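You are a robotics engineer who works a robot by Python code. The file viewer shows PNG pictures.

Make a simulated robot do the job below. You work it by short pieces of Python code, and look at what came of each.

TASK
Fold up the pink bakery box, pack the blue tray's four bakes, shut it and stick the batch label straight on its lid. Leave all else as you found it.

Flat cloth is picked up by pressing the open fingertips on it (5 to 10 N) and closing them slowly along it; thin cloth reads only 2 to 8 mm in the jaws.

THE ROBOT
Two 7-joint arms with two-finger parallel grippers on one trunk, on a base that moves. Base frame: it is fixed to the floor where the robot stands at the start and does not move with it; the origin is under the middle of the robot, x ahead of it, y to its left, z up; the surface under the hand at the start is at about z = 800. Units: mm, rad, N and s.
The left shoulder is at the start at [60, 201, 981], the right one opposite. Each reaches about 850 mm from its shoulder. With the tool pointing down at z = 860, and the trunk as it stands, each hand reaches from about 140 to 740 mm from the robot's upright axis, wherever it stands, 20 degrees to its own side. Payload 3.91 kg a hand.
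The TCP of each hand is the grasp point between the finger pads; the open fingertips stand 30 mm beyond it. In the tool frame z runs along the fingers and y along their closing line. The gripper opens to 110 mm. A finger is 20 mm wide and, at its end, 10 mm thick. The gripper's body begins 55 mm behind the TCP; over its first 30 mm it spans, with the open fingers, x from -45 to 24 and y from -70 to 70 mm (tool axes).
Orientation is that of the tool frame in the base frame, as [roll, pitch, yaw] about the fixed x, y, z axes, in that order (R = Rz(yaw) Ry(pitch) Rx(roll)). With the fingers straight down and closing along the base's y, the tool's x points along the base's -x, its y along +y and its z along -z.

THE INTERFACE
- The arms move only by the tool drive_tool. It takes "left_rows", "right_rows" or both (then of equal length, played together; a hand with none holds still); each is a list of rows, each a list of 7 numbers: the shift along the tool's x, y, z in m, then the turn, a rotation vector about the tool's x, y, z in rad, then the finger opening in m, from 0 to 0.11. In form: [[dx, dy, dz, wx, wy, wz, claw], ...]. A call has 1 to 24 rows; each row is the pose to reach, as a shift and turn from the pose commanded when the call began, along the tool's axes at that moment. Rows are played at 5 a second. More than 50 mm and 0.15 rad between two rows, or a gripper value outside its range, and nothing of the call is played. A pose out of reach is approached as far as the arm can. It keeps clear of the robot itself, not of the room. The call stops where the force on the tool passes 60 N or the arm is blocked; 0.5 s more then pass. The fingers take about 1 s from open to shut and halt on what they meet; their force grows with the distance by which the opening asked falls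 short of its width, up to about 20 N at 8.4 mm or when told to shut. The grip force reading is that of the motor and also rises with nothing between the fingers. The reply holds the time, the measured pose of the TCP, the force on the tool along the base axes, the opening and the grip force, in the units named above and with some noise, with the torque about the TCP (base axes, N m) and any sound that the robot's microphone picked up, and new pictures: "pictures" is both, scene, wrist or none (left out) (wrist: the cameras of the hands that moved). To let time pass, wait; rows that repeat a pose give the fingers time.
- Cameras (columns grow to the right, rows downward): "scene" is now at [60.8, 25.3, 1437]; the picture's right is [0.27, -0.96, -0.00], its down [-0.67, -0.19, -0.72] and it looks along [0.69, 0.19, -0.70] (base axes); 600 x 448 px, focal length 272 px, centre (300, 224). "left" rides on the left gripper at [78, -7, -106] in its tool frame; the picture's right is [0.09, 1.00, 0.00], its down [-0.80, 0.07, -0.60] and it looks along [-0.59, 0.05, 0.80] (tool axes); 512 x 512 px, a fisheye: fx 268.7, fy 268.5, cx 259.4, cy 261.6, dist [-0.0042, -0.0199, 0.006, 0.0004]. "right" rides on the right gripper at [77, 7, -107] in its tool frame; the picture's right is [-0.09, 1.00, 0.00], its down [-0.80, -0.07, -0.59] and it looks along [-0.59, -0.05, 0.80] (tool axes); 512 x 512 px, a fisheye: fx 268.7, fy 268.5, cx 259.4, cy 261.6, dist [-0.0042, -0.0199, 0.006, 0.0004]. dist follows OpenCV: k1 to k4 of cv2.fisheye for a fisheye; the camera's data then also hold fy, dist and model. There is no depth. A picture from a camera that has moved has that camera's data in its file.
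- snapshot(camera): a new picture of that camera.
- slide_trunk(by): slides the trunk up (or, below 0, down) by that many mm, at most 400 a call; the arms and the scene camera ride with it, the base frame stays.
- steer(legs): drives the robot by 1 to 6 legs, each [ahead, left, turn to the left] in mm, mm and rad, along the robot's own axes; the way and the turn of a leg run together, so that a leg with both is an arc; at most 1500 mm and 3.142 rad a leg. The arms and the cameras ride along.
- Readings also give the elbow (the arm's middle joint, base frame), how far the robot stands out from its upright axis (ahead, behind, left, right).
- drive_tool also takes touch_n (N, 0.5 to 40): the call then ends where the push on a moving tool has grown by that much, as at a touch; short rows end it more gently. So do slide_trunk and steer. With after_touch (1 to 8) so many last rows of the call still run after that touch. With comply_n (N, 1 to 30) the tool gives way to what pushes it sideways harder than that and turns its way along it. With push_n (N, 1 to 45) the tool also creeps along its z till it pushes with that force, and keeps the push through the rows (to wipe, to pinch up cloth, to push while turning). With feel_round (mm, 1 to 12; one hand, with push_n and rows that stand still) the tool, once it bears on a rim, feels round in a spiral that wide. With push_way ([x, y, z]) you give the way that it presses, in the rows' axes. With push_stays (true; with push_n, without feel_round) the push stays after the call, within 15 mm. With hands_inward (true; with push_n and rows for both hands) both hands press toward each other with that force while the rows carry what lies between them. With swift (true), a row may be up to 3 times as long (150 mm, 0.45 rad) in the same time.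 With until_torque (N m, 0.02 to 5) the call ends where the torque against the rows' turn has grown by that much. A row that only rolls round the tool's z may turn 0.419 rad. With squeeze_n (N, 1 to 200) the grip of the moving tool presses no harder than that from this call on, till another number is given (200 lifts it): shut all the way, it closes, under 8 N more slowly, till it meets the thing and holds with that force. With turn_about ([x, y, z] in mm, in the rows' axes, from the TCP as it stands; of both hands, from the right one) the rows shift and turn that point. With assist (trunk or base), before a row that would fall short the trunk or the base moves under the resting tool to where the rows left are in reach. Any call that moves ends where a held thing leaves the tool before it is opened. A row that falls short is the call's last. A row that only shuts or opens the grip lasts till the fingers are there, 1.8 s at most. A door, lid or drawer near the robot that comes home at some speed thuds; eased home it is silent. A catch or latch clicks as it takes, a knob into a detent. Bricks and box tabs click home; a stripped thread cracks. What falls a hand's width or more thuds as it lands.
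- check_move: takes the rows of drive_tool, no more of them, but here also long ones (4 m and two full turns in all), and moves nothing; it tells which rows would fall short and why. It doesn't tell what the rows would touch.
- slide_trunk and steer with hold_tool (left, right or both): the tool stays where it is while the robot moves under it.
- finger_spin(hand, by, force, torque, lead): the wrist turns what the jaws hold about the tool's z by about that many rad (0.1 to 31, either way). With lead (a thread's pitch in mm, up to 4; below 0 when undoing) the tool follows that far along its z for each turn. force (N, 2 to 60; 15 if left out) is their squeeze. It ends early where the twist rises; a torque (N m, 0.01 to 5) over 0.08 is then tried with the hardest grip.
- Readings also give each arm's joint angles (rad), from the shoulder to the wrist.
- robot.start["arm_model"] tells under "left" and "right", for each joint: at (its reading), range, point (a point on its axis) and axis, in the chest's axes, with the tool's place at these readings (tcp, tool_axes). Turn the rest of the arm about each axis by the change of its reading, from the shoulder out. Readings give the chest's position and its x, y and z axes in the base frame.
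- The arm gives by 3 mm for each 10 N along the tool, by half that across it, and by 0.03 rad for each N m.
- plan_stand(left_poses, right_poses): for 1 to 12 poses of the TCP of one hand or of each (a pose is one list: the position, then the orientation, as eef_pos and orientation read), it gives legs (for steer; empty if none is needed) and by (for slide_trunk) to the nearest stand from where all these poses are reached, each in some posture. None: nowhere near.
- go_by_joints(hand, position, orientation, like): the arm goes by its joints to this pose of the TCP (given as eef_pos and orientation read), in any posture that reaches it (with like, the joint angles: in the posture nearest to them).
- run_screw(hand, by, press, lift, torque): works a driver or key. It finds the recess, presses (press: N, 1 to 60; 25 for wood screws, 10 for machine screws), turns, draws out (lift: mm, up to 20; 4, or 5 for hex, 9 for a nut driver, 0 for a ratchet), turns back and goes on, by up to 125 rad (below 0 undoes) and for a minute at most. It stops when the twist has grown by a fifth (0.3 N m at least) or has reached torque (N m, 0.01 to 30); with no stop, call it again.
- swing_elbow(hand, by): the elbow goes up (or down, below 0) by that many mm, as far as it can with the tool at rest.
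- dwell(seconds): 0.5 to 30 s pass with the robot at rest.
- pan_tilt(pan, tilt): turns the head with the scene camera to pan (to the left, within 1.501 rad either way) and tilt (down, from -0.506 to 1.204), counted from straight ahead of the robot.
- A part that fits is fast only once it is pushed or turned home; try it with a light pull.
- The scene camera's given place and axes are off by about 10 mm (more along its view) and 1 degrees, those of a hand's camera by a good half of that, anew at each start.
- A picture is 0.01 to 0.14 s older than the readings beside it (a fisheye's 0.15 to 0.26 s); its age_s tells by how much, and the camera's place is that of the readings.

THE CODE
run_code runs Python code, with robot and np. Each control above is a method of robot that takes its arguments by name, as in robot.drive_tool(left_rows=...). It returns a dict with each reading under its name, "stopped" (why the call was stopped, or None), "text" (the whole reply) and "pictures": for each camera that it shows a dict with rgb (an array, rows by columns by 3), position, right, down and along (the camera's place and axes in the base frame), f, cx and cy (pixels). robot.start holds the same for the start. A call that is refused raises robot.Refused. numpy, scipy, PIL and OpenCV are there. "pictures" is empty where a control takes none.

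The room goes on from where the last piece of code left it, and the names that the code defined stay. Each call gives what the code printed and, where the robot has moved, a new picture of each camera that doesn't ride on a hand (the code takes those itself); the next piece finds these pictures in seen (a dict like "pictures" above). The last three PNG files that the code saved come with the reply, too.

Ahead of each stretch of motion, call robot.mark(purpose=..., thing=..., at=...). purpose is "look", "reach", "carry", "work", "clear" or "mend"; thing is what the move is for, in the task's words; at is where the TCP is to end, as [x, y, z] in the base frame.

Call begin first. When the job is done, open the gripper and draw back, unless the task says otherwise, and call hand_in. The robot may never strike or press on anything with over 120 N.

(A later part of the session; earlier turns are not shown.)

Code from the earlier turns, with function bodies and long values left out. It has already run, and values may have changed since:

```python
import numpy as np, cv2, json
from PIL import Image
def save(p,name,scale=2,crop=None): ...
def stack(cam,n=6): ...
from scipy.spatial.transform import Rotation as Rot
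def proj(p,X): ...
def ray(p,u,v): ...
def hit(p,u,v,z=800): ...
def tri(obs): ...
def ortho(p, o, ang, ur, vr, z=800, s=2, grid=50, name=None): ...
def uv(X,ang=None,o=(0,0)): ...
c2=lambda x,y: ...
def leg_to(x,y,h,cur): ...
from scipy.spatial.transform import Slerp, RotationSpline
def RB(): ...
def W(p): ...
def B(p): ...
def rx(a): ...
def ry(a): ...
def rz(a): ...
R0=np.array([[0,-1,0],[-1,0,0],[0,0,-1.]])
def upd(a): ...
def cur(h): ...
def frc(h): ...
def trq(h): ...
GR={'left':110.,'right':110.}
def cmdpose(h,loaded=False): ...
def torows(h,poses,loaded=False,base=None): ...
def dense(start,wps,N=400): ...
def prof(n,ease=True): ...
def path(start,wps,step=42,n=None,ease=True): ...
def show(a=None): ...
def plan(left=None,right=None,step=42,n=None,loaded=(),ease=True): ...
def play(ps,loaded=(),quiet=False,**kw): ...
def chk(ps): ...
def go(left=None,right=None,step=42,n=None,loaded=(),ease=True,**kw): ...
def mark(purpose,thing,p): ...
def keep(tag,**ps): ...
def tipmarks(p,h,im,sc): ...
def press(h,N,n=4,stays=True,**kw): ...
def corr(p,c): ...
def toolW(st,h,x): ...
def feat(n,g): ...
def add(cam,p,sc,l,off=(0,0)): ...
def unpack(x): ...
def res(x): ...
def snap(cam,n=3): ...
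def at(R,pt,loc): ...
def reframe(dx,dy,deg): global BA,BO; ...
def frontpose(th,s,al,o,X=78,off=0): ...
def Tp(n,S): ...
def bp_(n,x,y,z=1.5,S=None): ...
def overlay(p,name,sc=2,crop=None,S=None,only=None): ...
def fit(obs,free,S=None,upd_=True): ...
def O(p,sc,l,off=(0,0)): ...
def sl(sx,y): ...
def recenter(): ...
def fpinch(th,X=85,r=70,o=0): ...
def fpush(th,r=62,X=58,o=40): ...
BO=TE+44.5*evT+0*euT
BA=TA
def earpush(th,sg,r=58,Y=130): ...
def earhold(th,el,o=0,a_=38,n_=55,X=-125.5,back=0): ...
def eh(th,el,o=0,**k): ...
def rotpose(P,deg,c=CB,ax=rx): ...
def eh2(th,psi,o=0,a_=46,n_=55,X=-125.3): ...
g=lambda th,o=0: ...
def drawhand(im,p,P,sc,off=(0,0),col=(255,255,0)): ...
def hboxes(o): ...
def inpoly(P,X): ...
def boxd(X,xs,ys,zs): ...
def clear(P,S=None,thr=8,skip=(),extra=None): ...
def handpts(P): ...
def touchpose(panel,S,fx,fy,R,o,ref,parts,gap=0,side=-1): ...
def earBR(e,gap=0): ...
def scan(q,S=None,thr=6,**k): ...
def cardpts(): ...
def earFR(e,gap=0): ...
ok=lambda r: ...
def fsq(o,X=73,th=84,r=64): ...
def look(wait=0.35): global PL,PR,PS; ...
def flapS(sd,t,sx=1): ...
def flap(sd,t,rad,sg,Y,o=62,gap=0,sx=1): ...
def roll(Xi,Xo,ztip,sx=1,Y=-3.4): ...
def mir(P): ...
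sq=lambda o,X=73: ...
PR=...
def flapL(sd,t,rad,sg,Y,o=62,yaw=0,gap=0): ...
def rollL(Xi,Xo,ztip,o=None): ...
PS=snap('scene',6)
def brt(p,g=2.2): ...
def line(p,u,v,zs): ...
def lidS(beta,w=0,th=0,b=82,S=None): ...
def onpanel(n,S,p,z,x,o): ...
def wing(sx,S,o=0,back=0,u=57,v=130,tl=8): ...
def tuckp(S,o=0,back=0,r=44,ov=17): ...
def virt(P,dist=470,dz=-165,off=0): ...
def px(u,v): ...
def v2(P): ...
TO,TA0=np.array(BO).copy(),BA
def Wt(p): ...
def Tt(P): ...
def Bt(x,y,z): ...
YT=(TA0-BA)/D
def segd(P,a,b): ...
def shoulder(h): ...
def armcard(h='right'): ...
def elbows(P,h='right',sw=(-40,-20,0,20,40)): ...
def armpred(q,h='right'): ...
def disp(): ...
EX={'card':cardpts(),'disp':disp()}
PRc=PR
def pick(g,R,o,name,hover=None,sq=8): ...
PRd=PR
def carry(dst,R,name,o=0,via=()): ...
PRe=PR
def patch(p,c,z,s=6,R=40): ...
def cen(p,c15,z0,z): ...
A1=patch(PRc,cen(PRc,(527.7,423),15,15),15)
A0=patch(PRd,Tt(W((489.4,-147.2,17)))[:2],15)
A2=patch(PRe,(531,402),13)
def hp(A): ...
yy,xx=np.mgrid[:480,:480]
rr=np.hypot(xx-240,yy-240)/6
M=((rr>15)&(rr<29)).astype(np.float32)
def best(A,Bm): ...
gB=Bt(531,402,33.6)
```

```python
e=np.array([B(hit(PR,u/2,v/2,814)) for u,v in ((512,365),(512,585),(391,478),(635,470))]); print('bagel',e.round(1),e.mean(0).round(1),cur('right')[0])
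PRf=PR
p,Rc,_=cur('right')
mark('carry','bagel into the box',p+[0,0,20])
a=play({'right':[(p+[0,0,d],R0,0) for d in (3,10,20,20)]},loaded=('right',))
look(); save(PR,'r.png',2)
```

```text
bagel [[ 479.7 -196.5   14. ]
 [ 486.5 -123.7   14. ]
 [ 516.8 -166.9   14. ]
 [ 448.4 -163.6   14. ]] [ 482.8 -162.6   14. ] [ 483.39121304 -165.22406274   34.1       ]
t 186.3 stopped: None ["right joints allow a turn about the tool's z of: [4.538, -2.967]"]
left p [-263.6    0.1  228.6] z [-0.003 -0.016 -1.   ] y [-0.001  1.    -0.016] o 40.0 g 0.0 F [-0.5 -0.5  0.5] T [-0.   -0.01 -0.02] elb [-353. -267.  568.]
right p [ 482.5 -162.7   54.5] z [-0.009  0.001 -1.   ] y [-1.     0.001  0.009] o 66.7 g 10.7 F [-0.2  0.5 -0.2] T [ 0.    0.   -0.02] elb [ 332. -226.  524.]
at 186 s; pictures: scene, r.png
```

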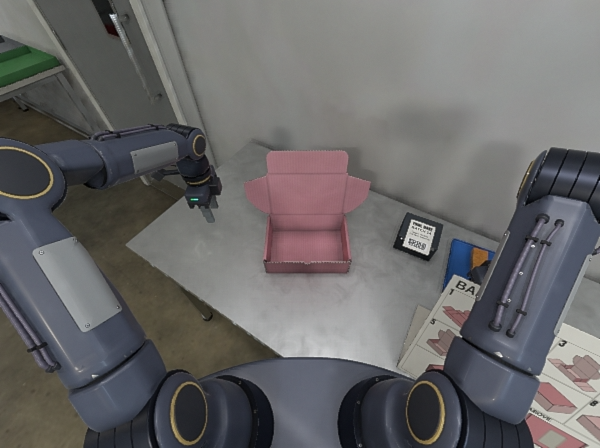

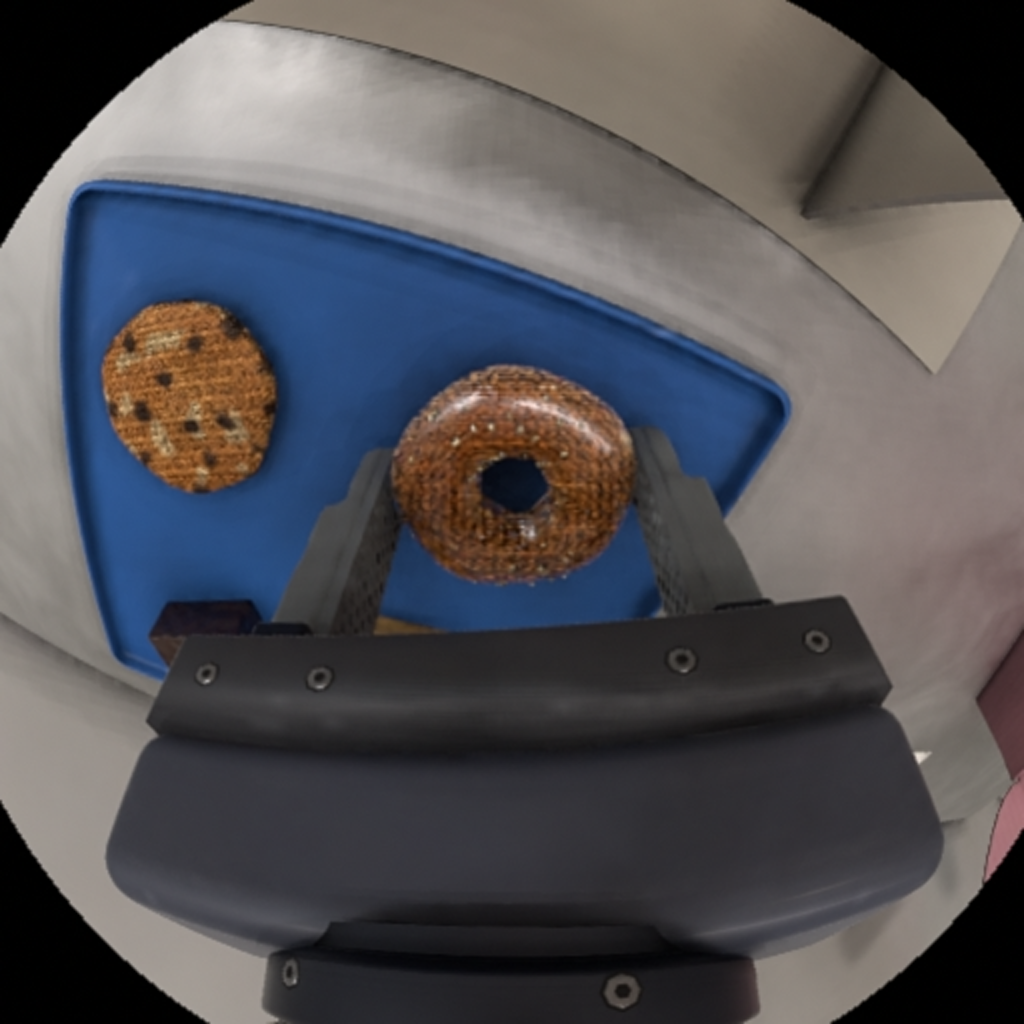

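```python
def carry(dst,R,name,o=0,via=(),step=42):
    p,Rc,_=cmdpose('right',True); Rm=Slerp([0,1],Rot.from_matrix([Rc,R]))
    w=[*via,(np.array([310,-42,136.]),Rm(.35).as_matrix(),o),(np.array([max(160,dst[0]+80),dst[1]*.3-12,136.]),Rm(.85).as_matrix(),o),(np.array([dst[0]+14,dst[1]-3,118.]),R,o),(np.array([dst[0],dst[1],80.]),R,o),(np.array([dst[0],dst[1],dst[2]+9]),R,o)]
    q=path((p,Rc,o),w,step=step); q+=[(np.array(dst,float)+[0,0,2.5],R,o),(np.array(dst,float),R,o),(np.array(dst,float),R,o)]
    oo=cur('right')[2]; scan([(a_,b_,oo) for a_,b_,_ in q[2:-3]],extra=EX,thr=12); print('arm',armpred(q)); r=chk({'right':q})
    if not ok(r): return None
    mark('carry',name,dst); return play({'right':q},loaded=('right',))
a=carry((-57,38.5,34.5),R0,'bagel into the box',via=[(np.array([468,-140,92.]),R0,0),(np.array([425,-98,126.]),R0,0)])
look(); overlay(PR,'r.png',2); save(PS,'s.png',5,(190,80,410,280))
```

```text
18 [-57.  38.  44.] ['base:tip+:11', 'lid:block:12']
arm 113
24 rows; every row is in reach
t 192.1 stopped: None ["right joints allow a turn about the tool's z of: [2.967, -3.665]"]
left p [-264.1    0.2  227.9] z [-0.002 -0.016 -1.   ] y [-0.001  1.    -0.016] o 40.0 g 0.2 F [ 0.1  0.2 -0.8] T [-0.03  0.03  0.01] elb [-353. -268.  561.]
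right p [-54.7  37.2  34. ] z [ 0.001 -0.001 -1.   ] y [-1.     0.002 -0.001] o 66.7 g 10.7 F [-0.2  0.5 -0.7] T [-0.02  0.    0.02] elb [ -11. -217.  416.]
at 192 s; pictures: scene, r.png, s.png
```

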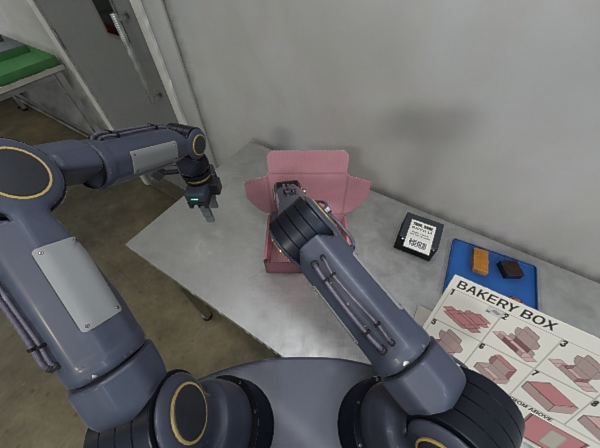

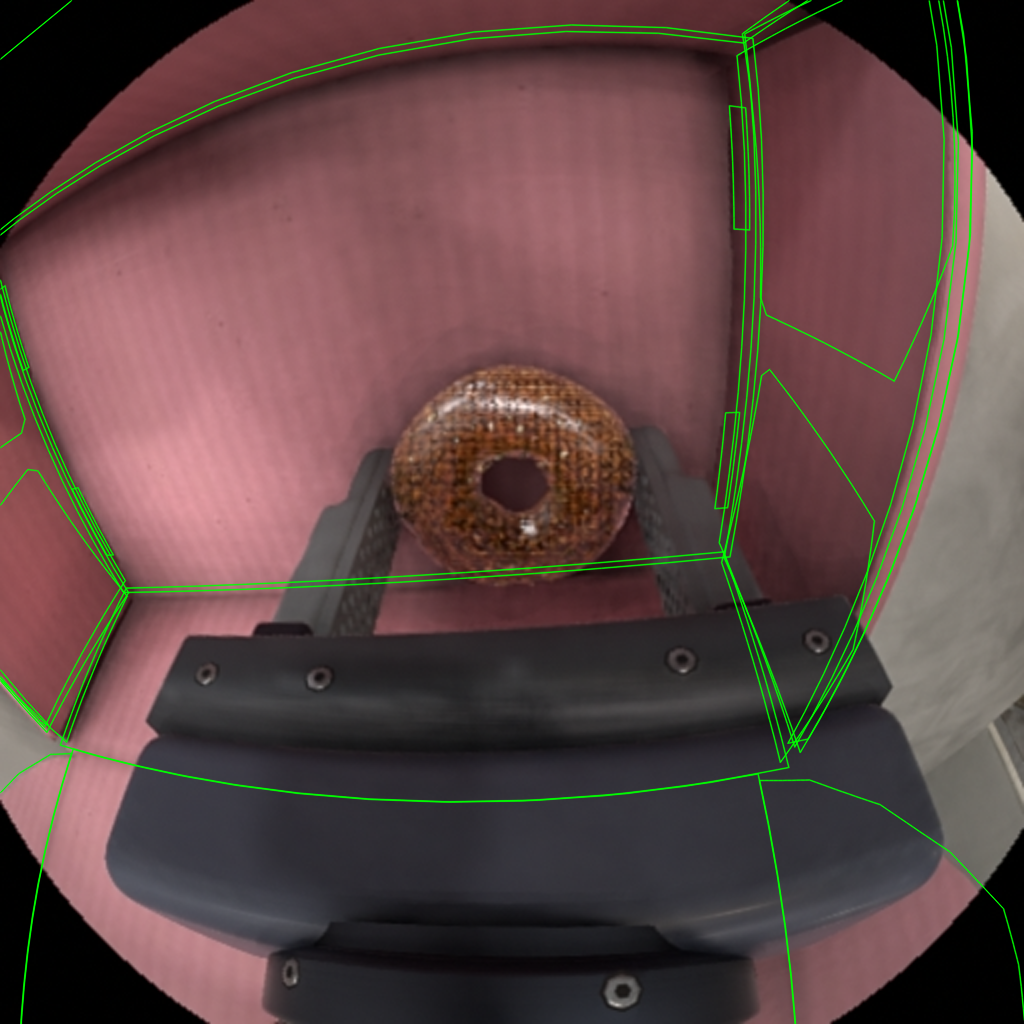

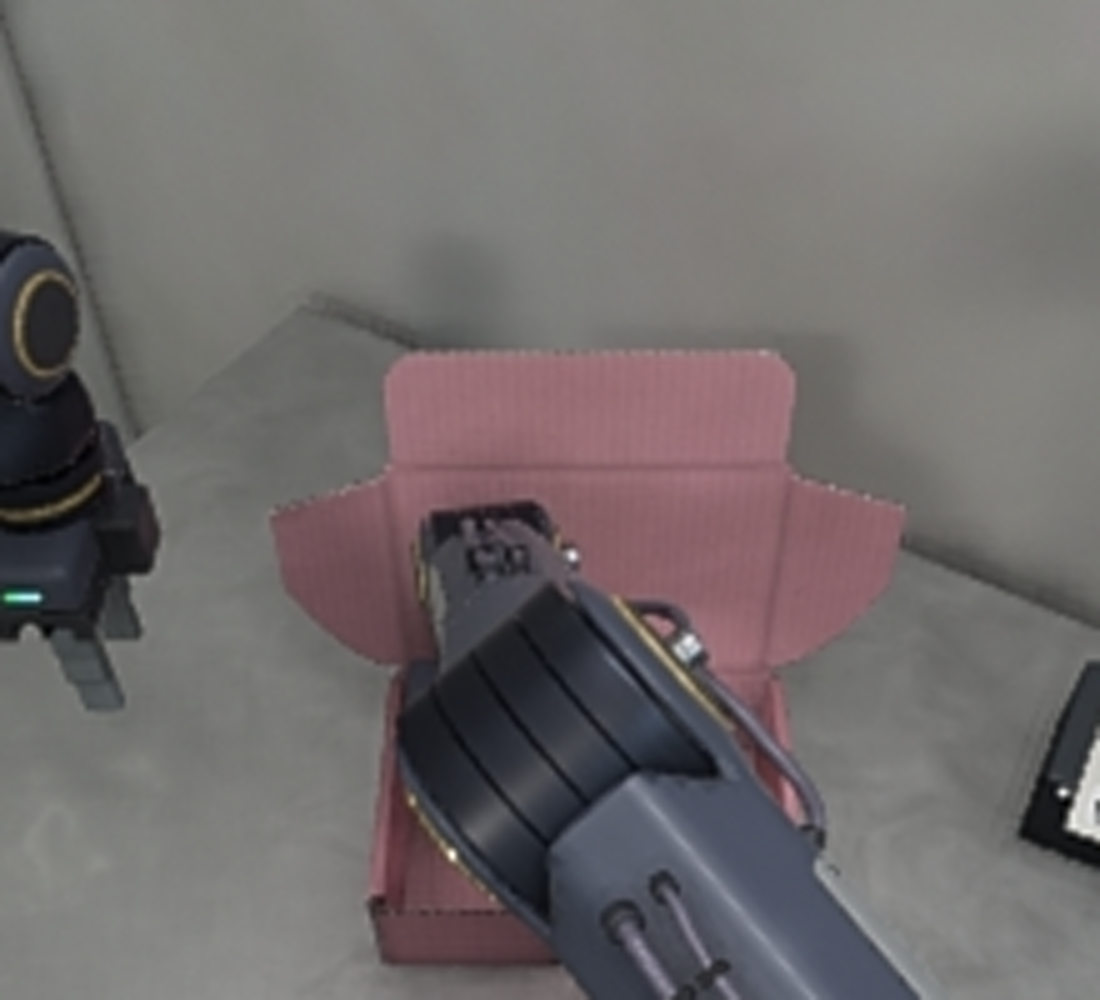

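```python
def leave(o,nxt,R,o2,name,dz=-1,step=46):
    p,Rc,_=cmdpose('right',True); p=p+[0,0,dz]; Rm=Slerp([0,1],Rot.from_matrix([Rc,R]))
    q0=[(p,Rc,0),(p,Rc,o),(p,Rc,o)] if dz else [(p,Rc,o),(p,Rc,o)]
    w=[(p+[0,0,45],Rc,o),(p+[16,-4,86],Rc,o),(np.array([max(160,p[0]+80),p[1]*.3-12,134.]),Rm(.15).as_matrix(),o),(np.array([310,-42,134.]),Rm(.5).as_matrix(),o2)]+nxt
    q=q0+path(q0[-1],w,step=step); q+=[q[-1]]
    scan(q[5:-3],extra=EX,thr=12); print('arm',armpred(q)); r=chk({'right':q})
    if not ok(r): return None
    k=len(q0)+4
    mark('reach',name,nxt[-1][0]); return play({'right':q},loaded=('right',))
Rc_=rz(75+YT)@R0; gC=Bt(639,433,33.6)
a=leave(80,[(Bt(570,432,122),Rc_,86),(gC+[0,0,46],Rc_,86)],Rc_,86,'cookie on the blue tray'); armcard()
look(); save(PR,'r.png',2); save(PS,'s.png',5,(190,80,410,280)); ortho(PR,TO,TA0,(560,720),(350,510),z=809,s=6,grid=20,name='o.png')
```

```text
arm 117
25 rows; every row is in reach
t 199.0 stopped: None ["right joints allow a turn about the tool's z of: [5.411, -1.92]"]
left p [-262.5    0.4  229.1] z [-0.003 -0.016 -1.   ] y [-0.001  1.    -0.016] o 40.0 g 0.2 F [-1.  -0.7  0.4] T [-0.01 -0.01 -0.02] elb [-352. -268.  566.]
right p [ 588.6 -195.4   80.6] z [-0.003 -0.003 -1.   ] y [-0.753 -0.658  0.005] o 85.6 g 0.1 F [ 0.6 -0.   0.5] T [ 0.01 -0.01  0.  ] elb [ 397. -273.  518.]
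card clearance: forearm axis 145.0 upper arm axis 225.0 hand 104.0
at 199 s; pictures: scene, r.png, s.png, o.png
```

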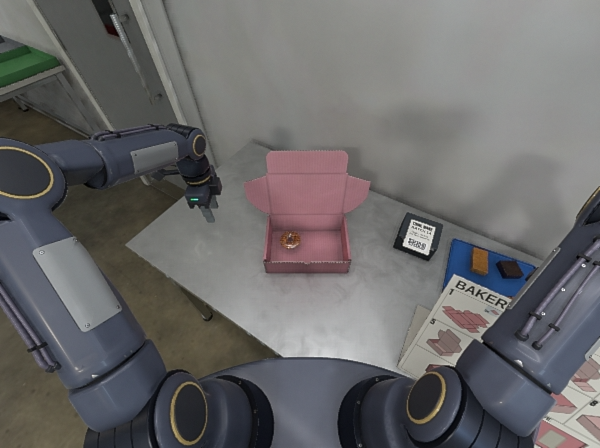

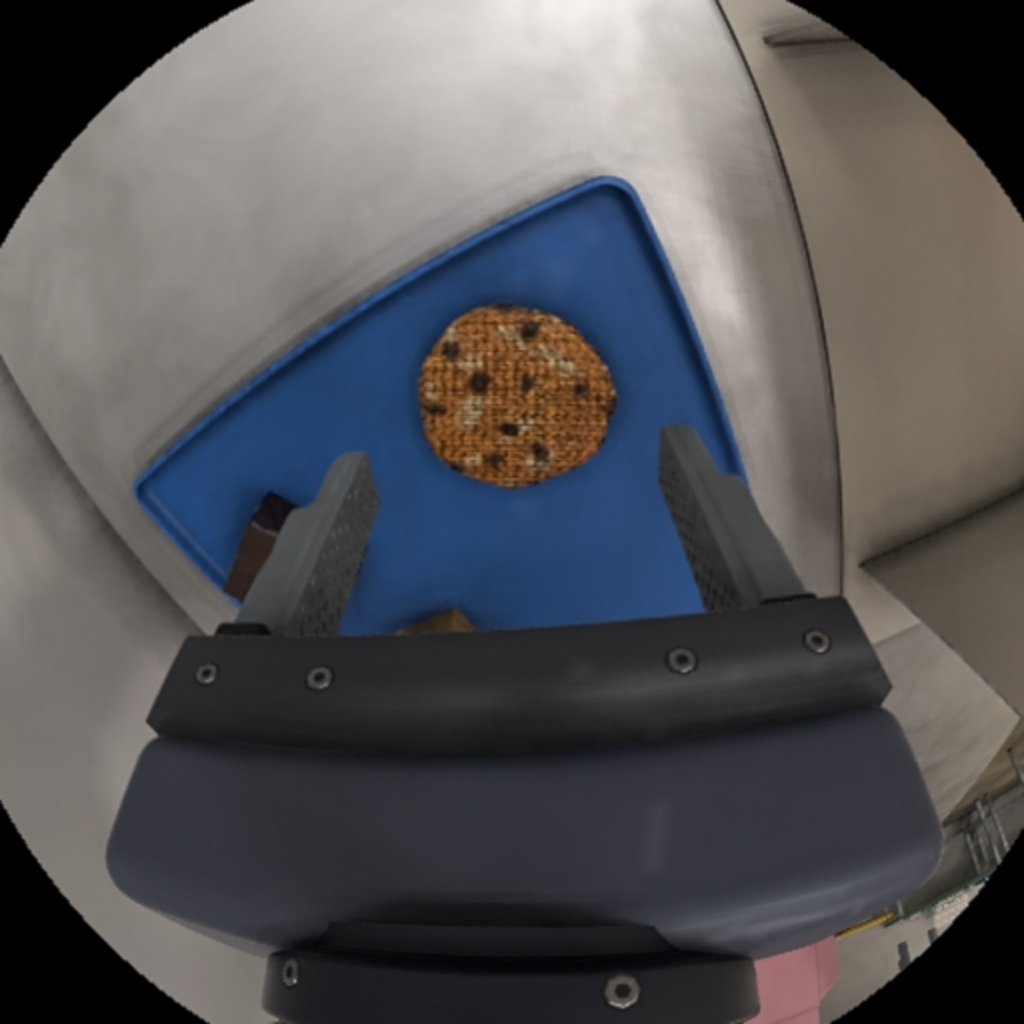

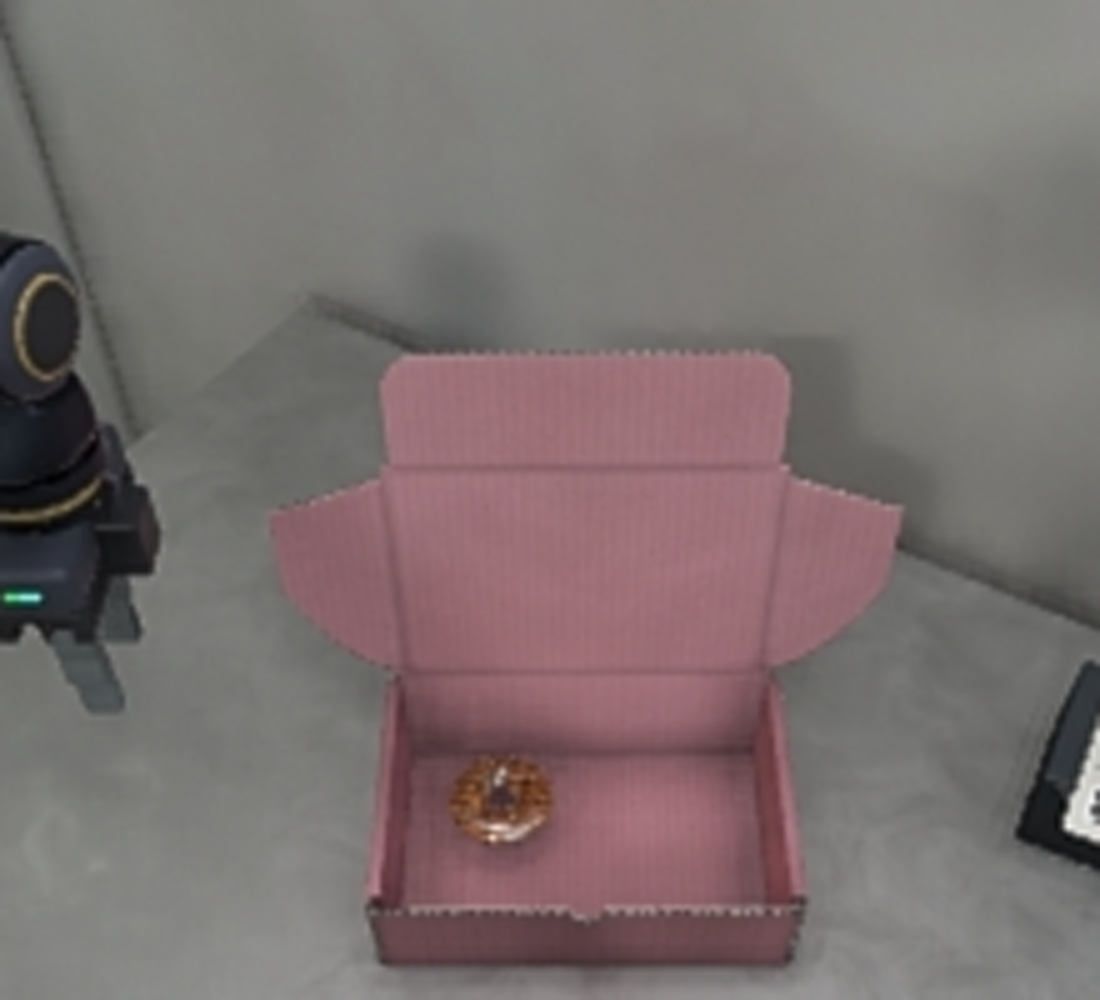

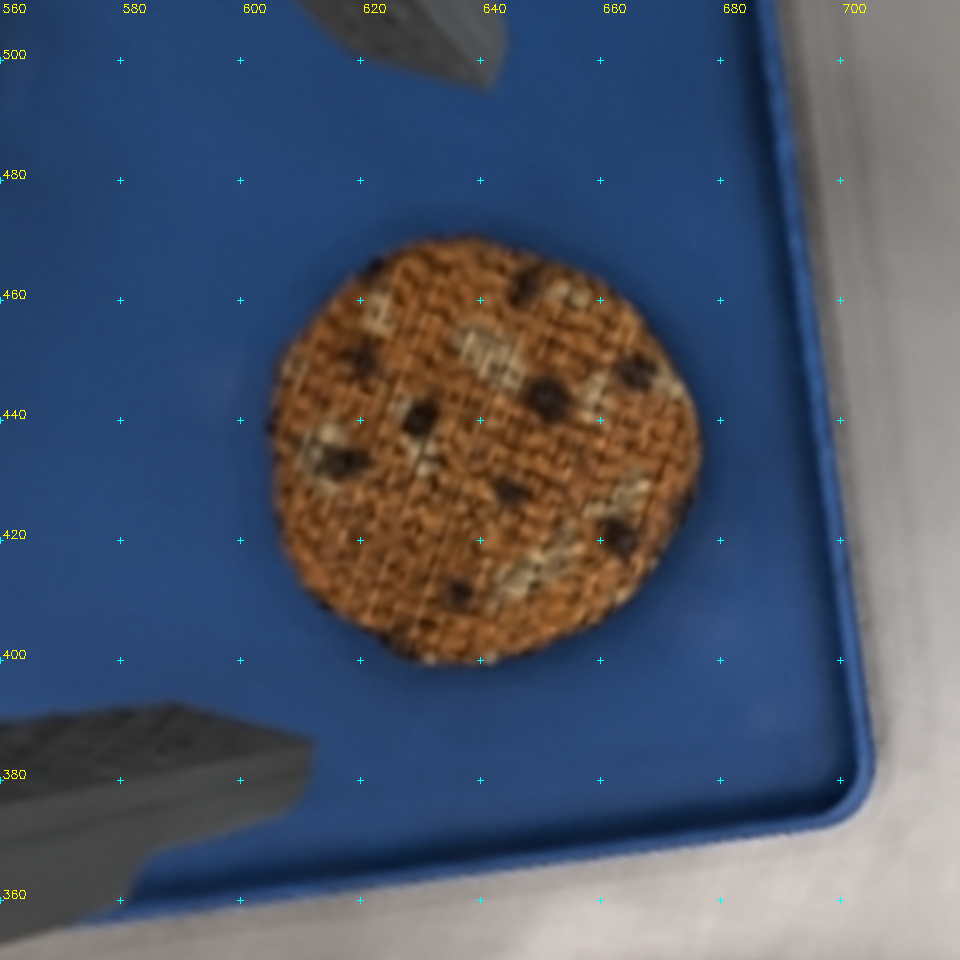

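```python
def grab(g,R,o,name,sq,hover=None,floor=True):
    st=cmdpose('right')
    q=path(st,([hover] if hover else [])+[(g+[0,0,7],R,o)],step=28)+[(g+[0,0,2],R,o),(g,R,o),(g,R,o)]
    r=chk({'right':q})
    if not ok(r): return None
    mark('reach',name,g); a=play({'right':q},quiet=True)
    if a['stopped']: show(a); return None
    fz=frc('right')[2]; print('z',cur('right')[0].round(1),'Fz',fz)
    dz=0.0012 if (floor and fz<1.5 and cur('right')[0][2]>33) else 0
    a=upd(robot.drive_tool(right_rows=[[0,0,dz,0,0,0,0]]*(3 if dz else 1),squeeze_n=sq)); GR['right']=0; show(a); return a
gC=Bt(640.5,435,33.4)
a=grab(gC,Rc_,85,'cookie on the blue tray',12); armcard()
look(); save(PR,'r.png',2); PRg=PR
```

```text
5 rows; every row is in reach
z [ 592.3 -196.5   33.1] Fz 4.6
t 201.4 stopped: None ["right joints allow a turn about the tool's z of: [5.411, -1.92]"]
left p [-263.     0.3  229. ] z [-0.003 -0.016 -1.   ] y [-0.001  1.    -0.016] o 40.0 g 0.0 F [-1.6  0.   0.1] T [ 0.    0.01 -0.02] elb [-352. -268.  566.]
right p [ 591.7 -196.9   33.1] z [-0. -0. -1.] y [-0.75  -0.661  0.001] o 71.1 g 12.2 F [-2.  -0.5  4.9] T [ 0.07 -0.12  0.  ] elb [ 417. -268.  486.]
card clearance: forearm axis 125.0 upper arm axis 202.0 hand 104.0
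at 201 s; pictures: scene, r.png
```

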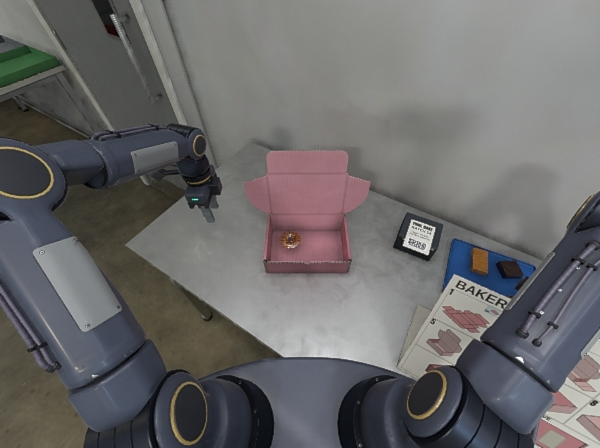

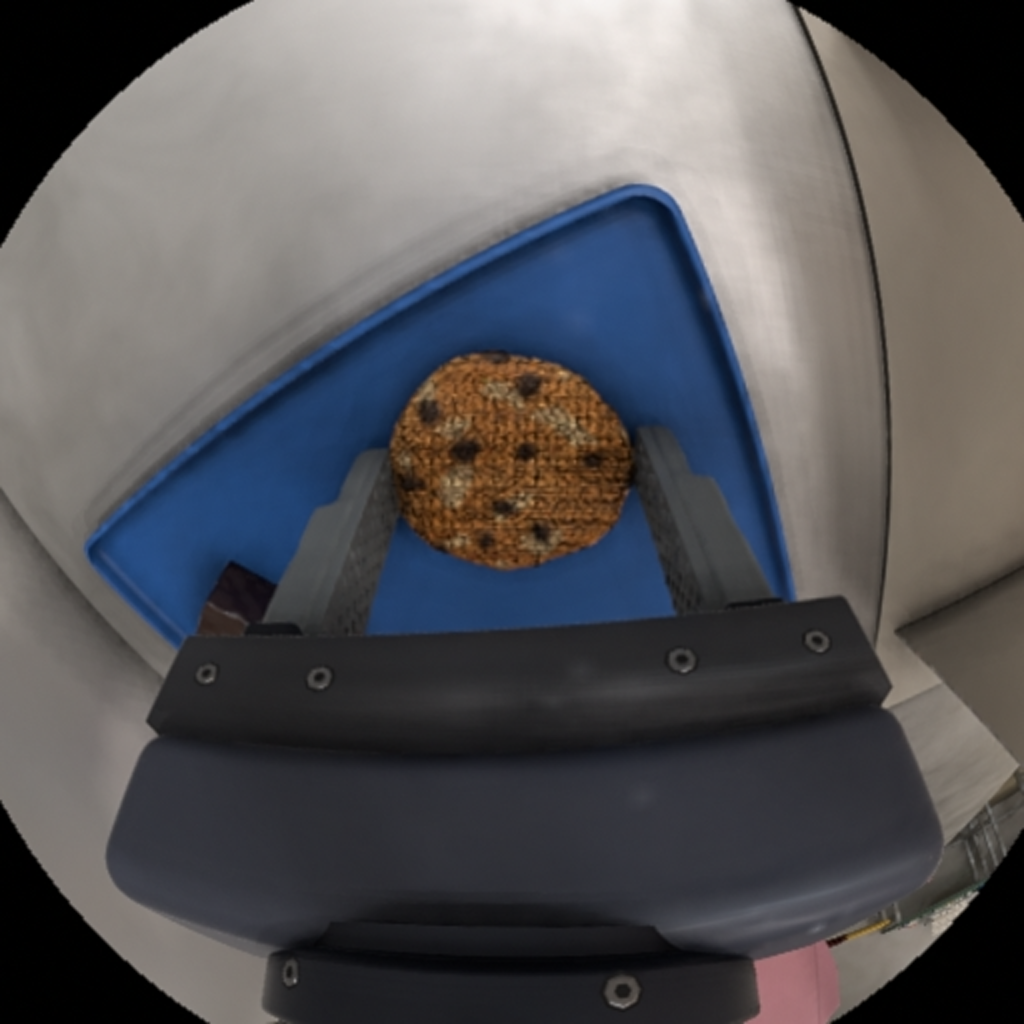

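```python
def liftcheck(name,ref,box=(215,195,300,270),h=18):
    p,Rc,_=cur('right'); o0=cur('right')[2]
    mark('carry',name,p+[0,0,h])
    a=play({'right':[(p+[0,0,d],Rc,0) for d in (3,10,h,h)]},loaded=('right',),quiet=True)
    P=snap('right'); x0,y0,x1,y1=box
    g=lambda p_:cv2.cvtColor(p_['rgb'],cv2.COLOR_RGB2GRAY).astype(np.float32)
    c=cv2.matchTemplate(g(P)[y0-8:y1+8,x0-8:x1+8],g(ref)[y0:y1,x0:x1],cv2.TM_CCOEFF_NORMED); ij=np.unravel_index(c.argmax(),c.shape)
    print('match',c.max().round(2),'shift',ij[1]-8,ij[0]-8,'opening',o0,cur('right')[2],a['stopped']); save(P,'r1.png',2)
    return (not a['stopped']) and c.max()>.75 and abs(ij[0]-8)<=2 and abs(cur('right')[2]-o0)<1.5
if liftcheck('cookie into the box',PRg):
    a=carry((-33,-29.5,33.4),R0,'cookie into the box',via=[(np.array([570,-178,88.]),Rc_,0),(np.array([480,-120,122.]),rz(34)@R0,0)])
    look(); overlay(PR,'r.png',2)
```

```text
match 0.96 shift 0 0 opening 71.1 71.1 None
20 [-33. -30.  42.] ['base:tip+:9']
arm 112
26 rows; every row is in reach
t 209.1 stopped: None ["right joints allow a turn about the tool's z of: [3.142, -4.014]"]
left p [-264.6    1.2  228.4] z [-0.002 -0.016 -1.   ] y [-0.001  1.    -0.016] o 40.0 g 0.1 F [ 0.2 -0.4  0.6] T [0.   0.01 0.04] elb [-352. -268.  566.]
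right p [-33.4 -27.8  34.1] z [-0.001 -0.001 -1.   ] y [-1.     0.002  0.001] o 71.1 g 11.1 F [-2.2  0.5  2. ] T [ 0.02 -0.01 -0.01] elb [ -22. -248.  464.]
at 209 s; pictures: scene, r1.png, r.png
```

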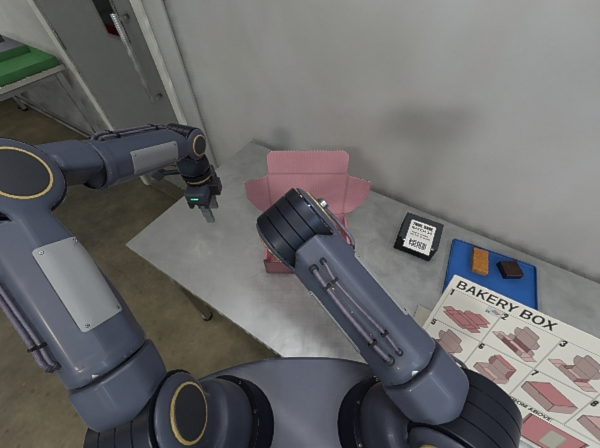

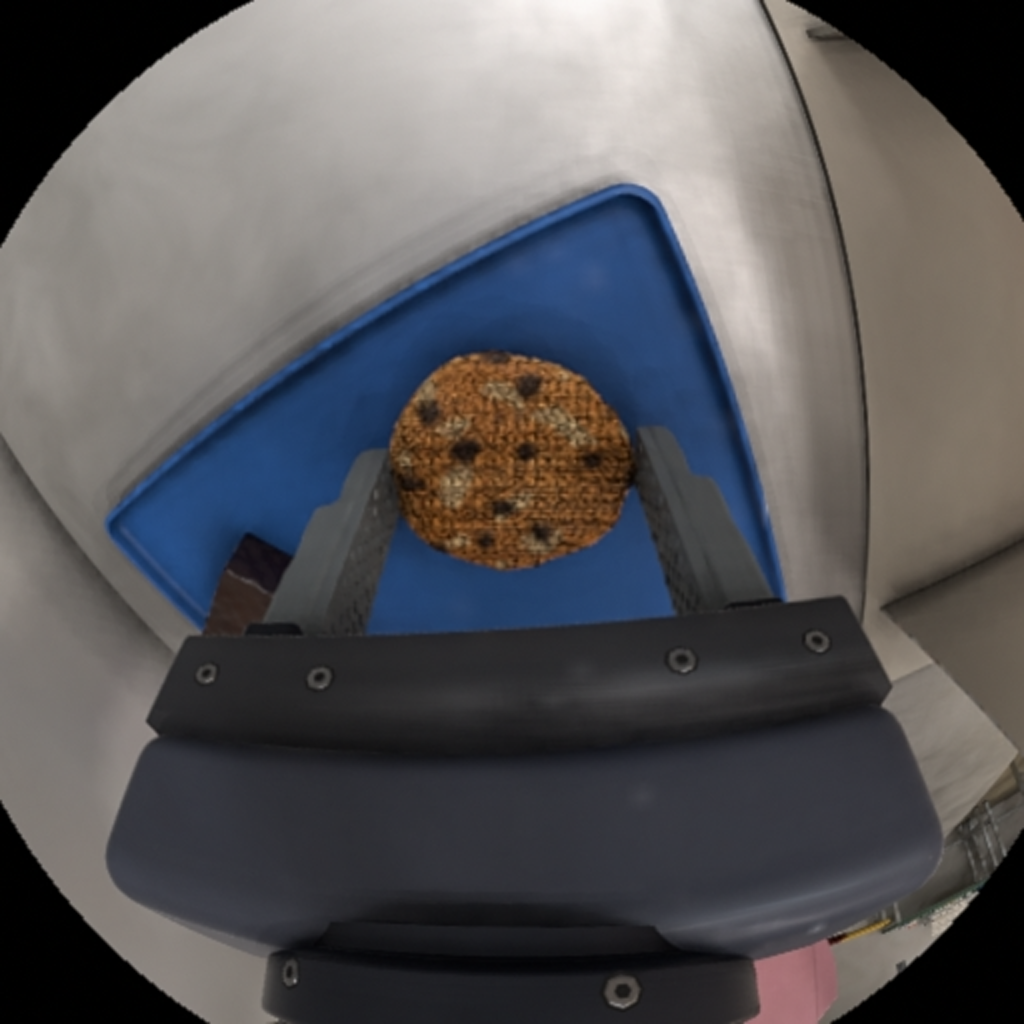

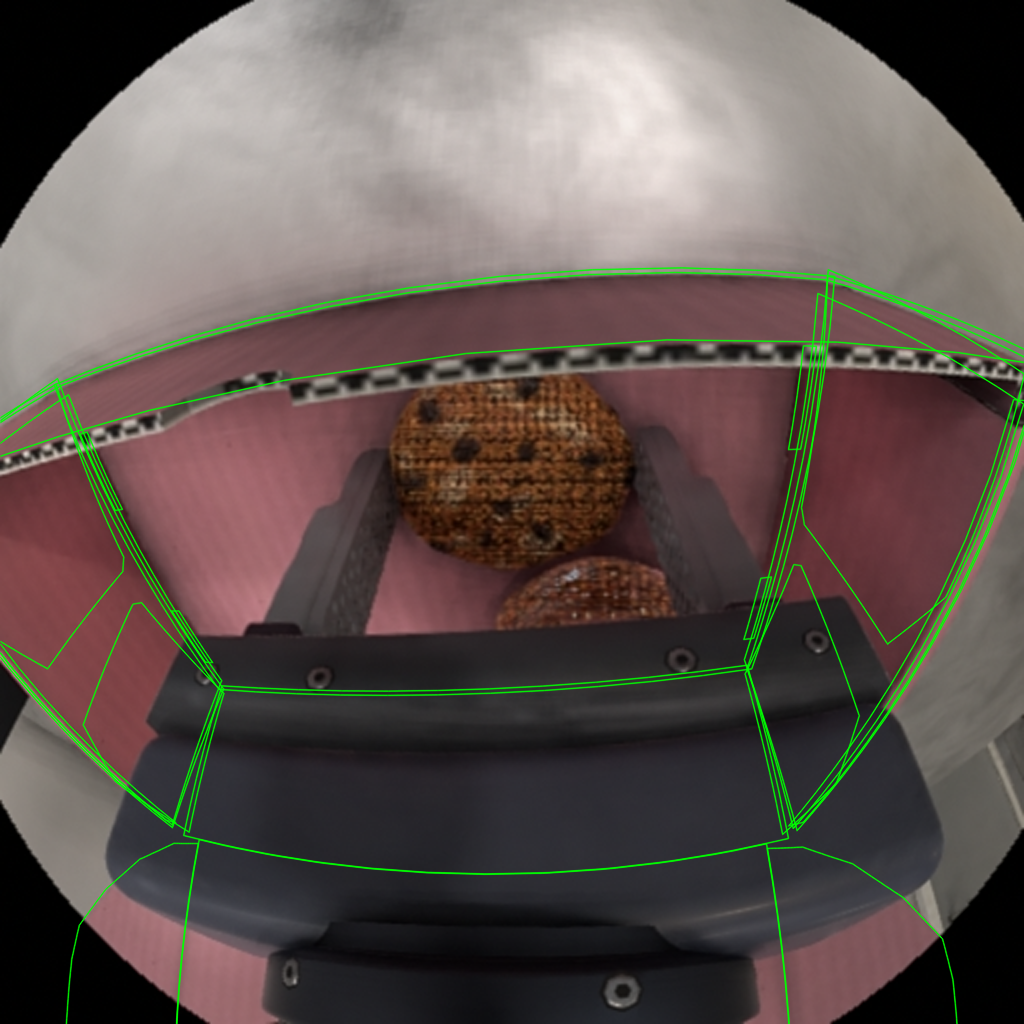

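```python
cs=np.array([Tt(hit(PRe,10+u/5,40+v/5,821.5)) for u,v in ((107,825),(232,775),(308,975),(180,998))]); print(cs.round(1),cs.mean(0))
cb=np.array([Tt(hit(PRe,10+u/5,40+v/5,819.5)) for u,v in ((430,765),(612,800),(597,1126),(440,1087))]); print(cb.round(1),cb.mean(0))
yb=np.degrees(np.arctan2(*(cs[0]-cs[1]+cs[3]-cs[2])[[1,0]])); yo=np.degrees(np.arctan2(*(cb[3]-cb[0]+cb[2]-cb[1])[[1,0]]))-90; print(yb,yo)
Rw_=rz(yb+YT)@R0; gW=Bt(*cs.mean(0)[:2],35)
a=leave(81,[(Bt(540,500,124),Rw_,68),(gW+[0,0,48],Rw_,68)],Rw_,68,'brownie on the blue tray',dz=0); armcard()
look(); save(PR,'r.png',2); save(PS,'s.png',5,(190,80,410,280)); ortho(PR,TO,TA0,(480,680),(460,620),z=821,s=6,grid=20,name='o.png')
```

```text
[[642.8 556.   21.5]
 [601.7 526.5  21.5]
 [574.1 569.8  21.5]
 [615.7 597.   21.5]] [608.56188626 562.32489075  21.5       ]
[[550.3 504.6  19.5]
 [508.4 495.1  19.5]
 [493.3 576.4  19.5]
 [534.7 586.2  19.5]] [521.69392534 540.5817877   19.5       ]
34.429493822617914 10.674504124408273
arm 137
24 rows; every row is in reach
t 215.3 stopped: None ["right joints allow a turn about the tool's z of: [4.189, -2.094]"]
left p [-263.1    0.6  228.8] z [-0.003 -0.016 -1.   ] y [-0.001  1.    -0.016] o 40.0 g 0.1 F [ 1.  -0.5 -0.6] T [ 0.    0.01 -0.02] elb [-352. -268.  566.]
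right p [636.7 -75.1  83.9] z [ 0.003  0.001 -1.   ] y [-1.    -0.008 -0.003] o 69.0 g 0.1 F [-0.6  0.   0.3] T [-0.01  0.01  0.02] elb [ 394. -222.  430.]
card clearance: forearm axis 167.0 upper arm axis 158.0 hand 190.0
at 215 s; pictures: scene, r.png, s.png, o.png
```

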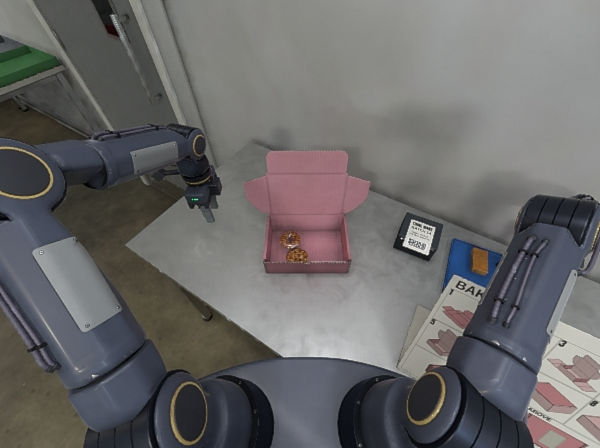

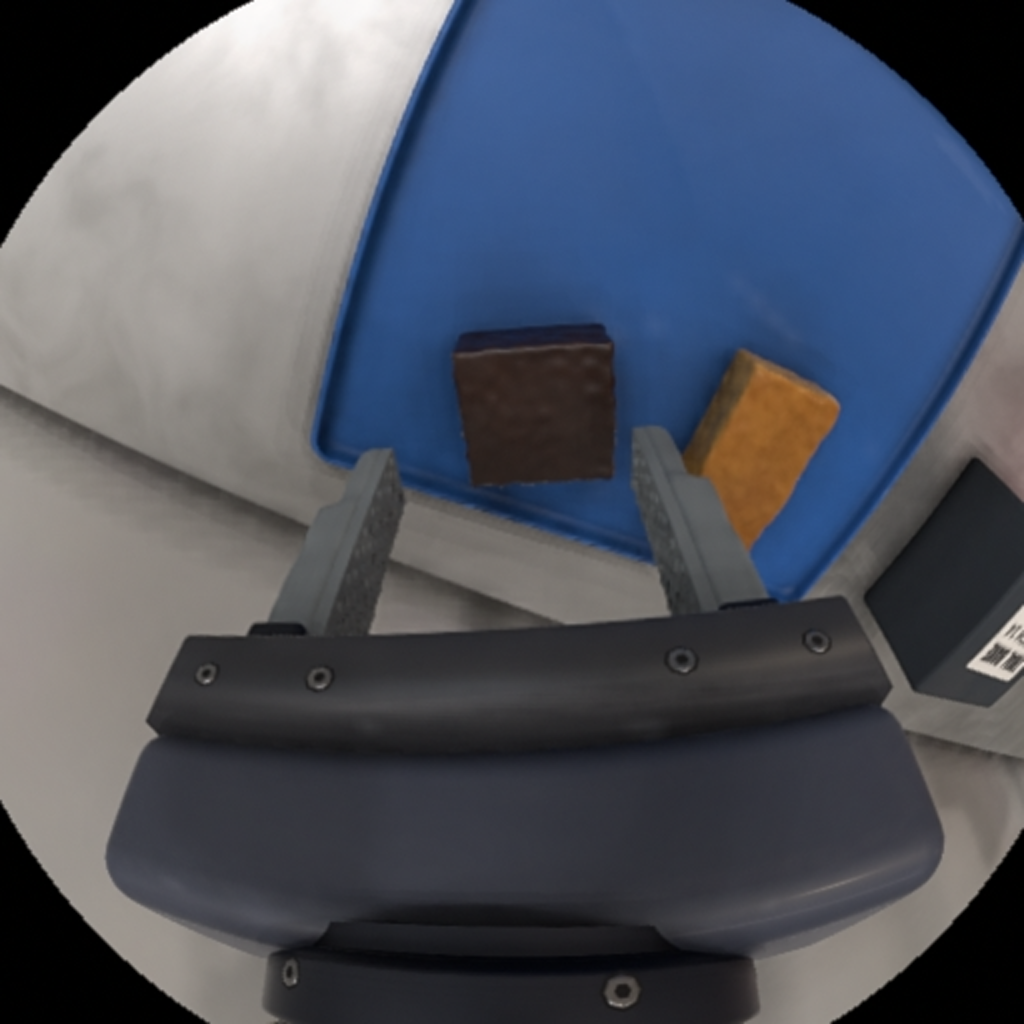

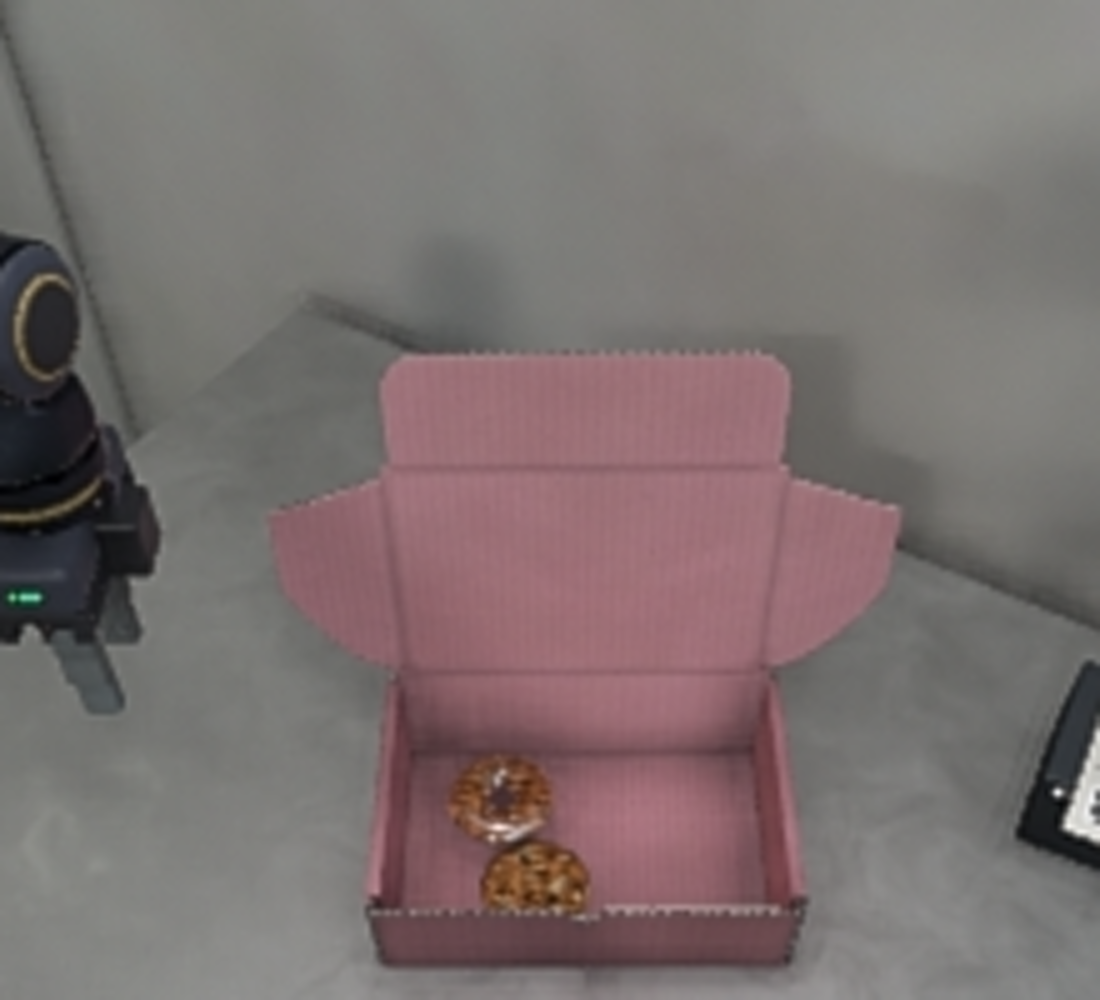

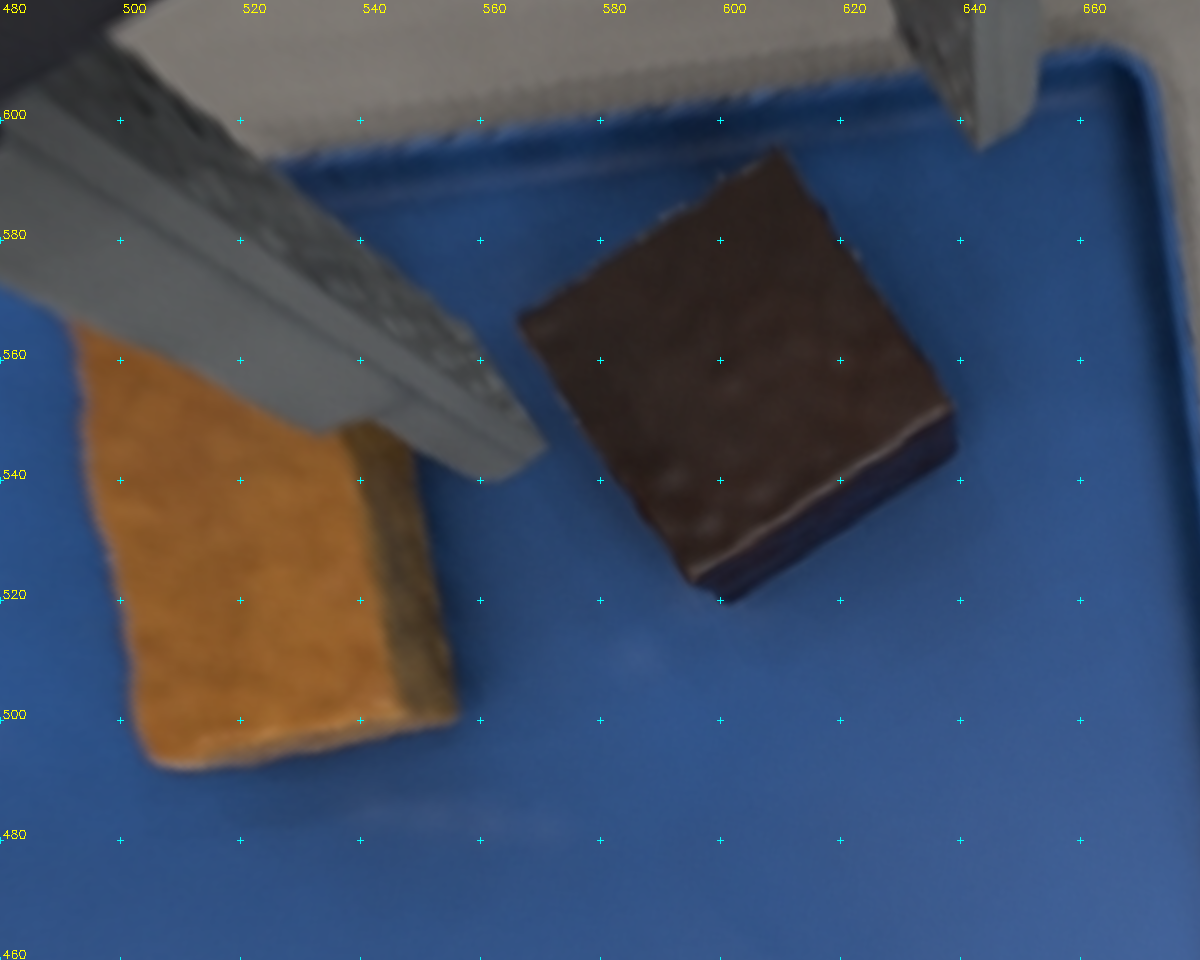

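```python
PRh=PR
Rw_=rz(33.8+YT)@R0; gW=Bt(604,558,35.5); print('arm',armpred([(gW,Rw_,60)]))
a=grab(gW,Rw_,66,'brownie on the blue tray',10,floor=False); armcard()
PRi=snap('right'); save(PRi,'r1.png',2)
if a is not None and 45<cur('right')[2]<56:
    z0=cur('right')[0][2]
    a=carry((52,44,z0+.3),R0,'brownie into the box',via=[(cur('right')[0]+[0,0,14],Rw_,0),(np.array([612,-76,84.]),Rw_,0),(np.array([520,-66,124.]),R0,0)])
    look(); overlay(PR,'r.png',2)
```

```text
arm 112
5 rows; every row is in reach
z [628.5 -74.4  34.5] Fz 0.3
t 217.9 stopped: None ["right joints allow a turn about the tool's z of: [4.189, -2.094]"]
left p [-263.1    0.6  228.8] z [-0.003 -0.016 -1.   ] y [-0.001  1.    -0.016] o 40.0 g 0.1 F [-0.4  0.2  0.3] T [ 0.01  0.03 -0.01] elb [-352. -268.  566.]
right p [629.  -73.5  35.9] z [-0.001 -0.    -1.   ] y [-1.    -0.001  0.001] o 48.1 g 5.1 F [1.3 0.  0.6] T [ 0.02 -0.01 -0.01] elb [ 395. -212.  398.]
card clearance: forearm axis 142.0 upper arm axis 132.0 hand 204.0
17 [52. 44. 60.] ['lid:block:8']
18 [52. 44. 45.] ['lid:block:6']
arm 123
24 rows; every row is in reach
t 223.5 stopped: None ["right joints allow a turn about the tool's z of: [3.316, -3.665]"]
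left p [-264.1    0.3  227.8] z [-0.002 -0.016 -1.   ] y [-0.001  1.    -0.016] o 40.0 g 0.0 F [0.1 0.2 0.5] T [-0.02 -0.03  0.04] elb [-352. -268.  566.]
right p [52.5 42.  37.3] z [ 0.001  0.004 -1.   ] y [-1.     0.    -0.001] o 40.4 g 8.6 F [ 0.4 -0.2 -1.1] T [ 0.01 -0.    0.04] elb [  38. -194.  446.]
at 224 s; pictures: scene, r1.png, r.png
```

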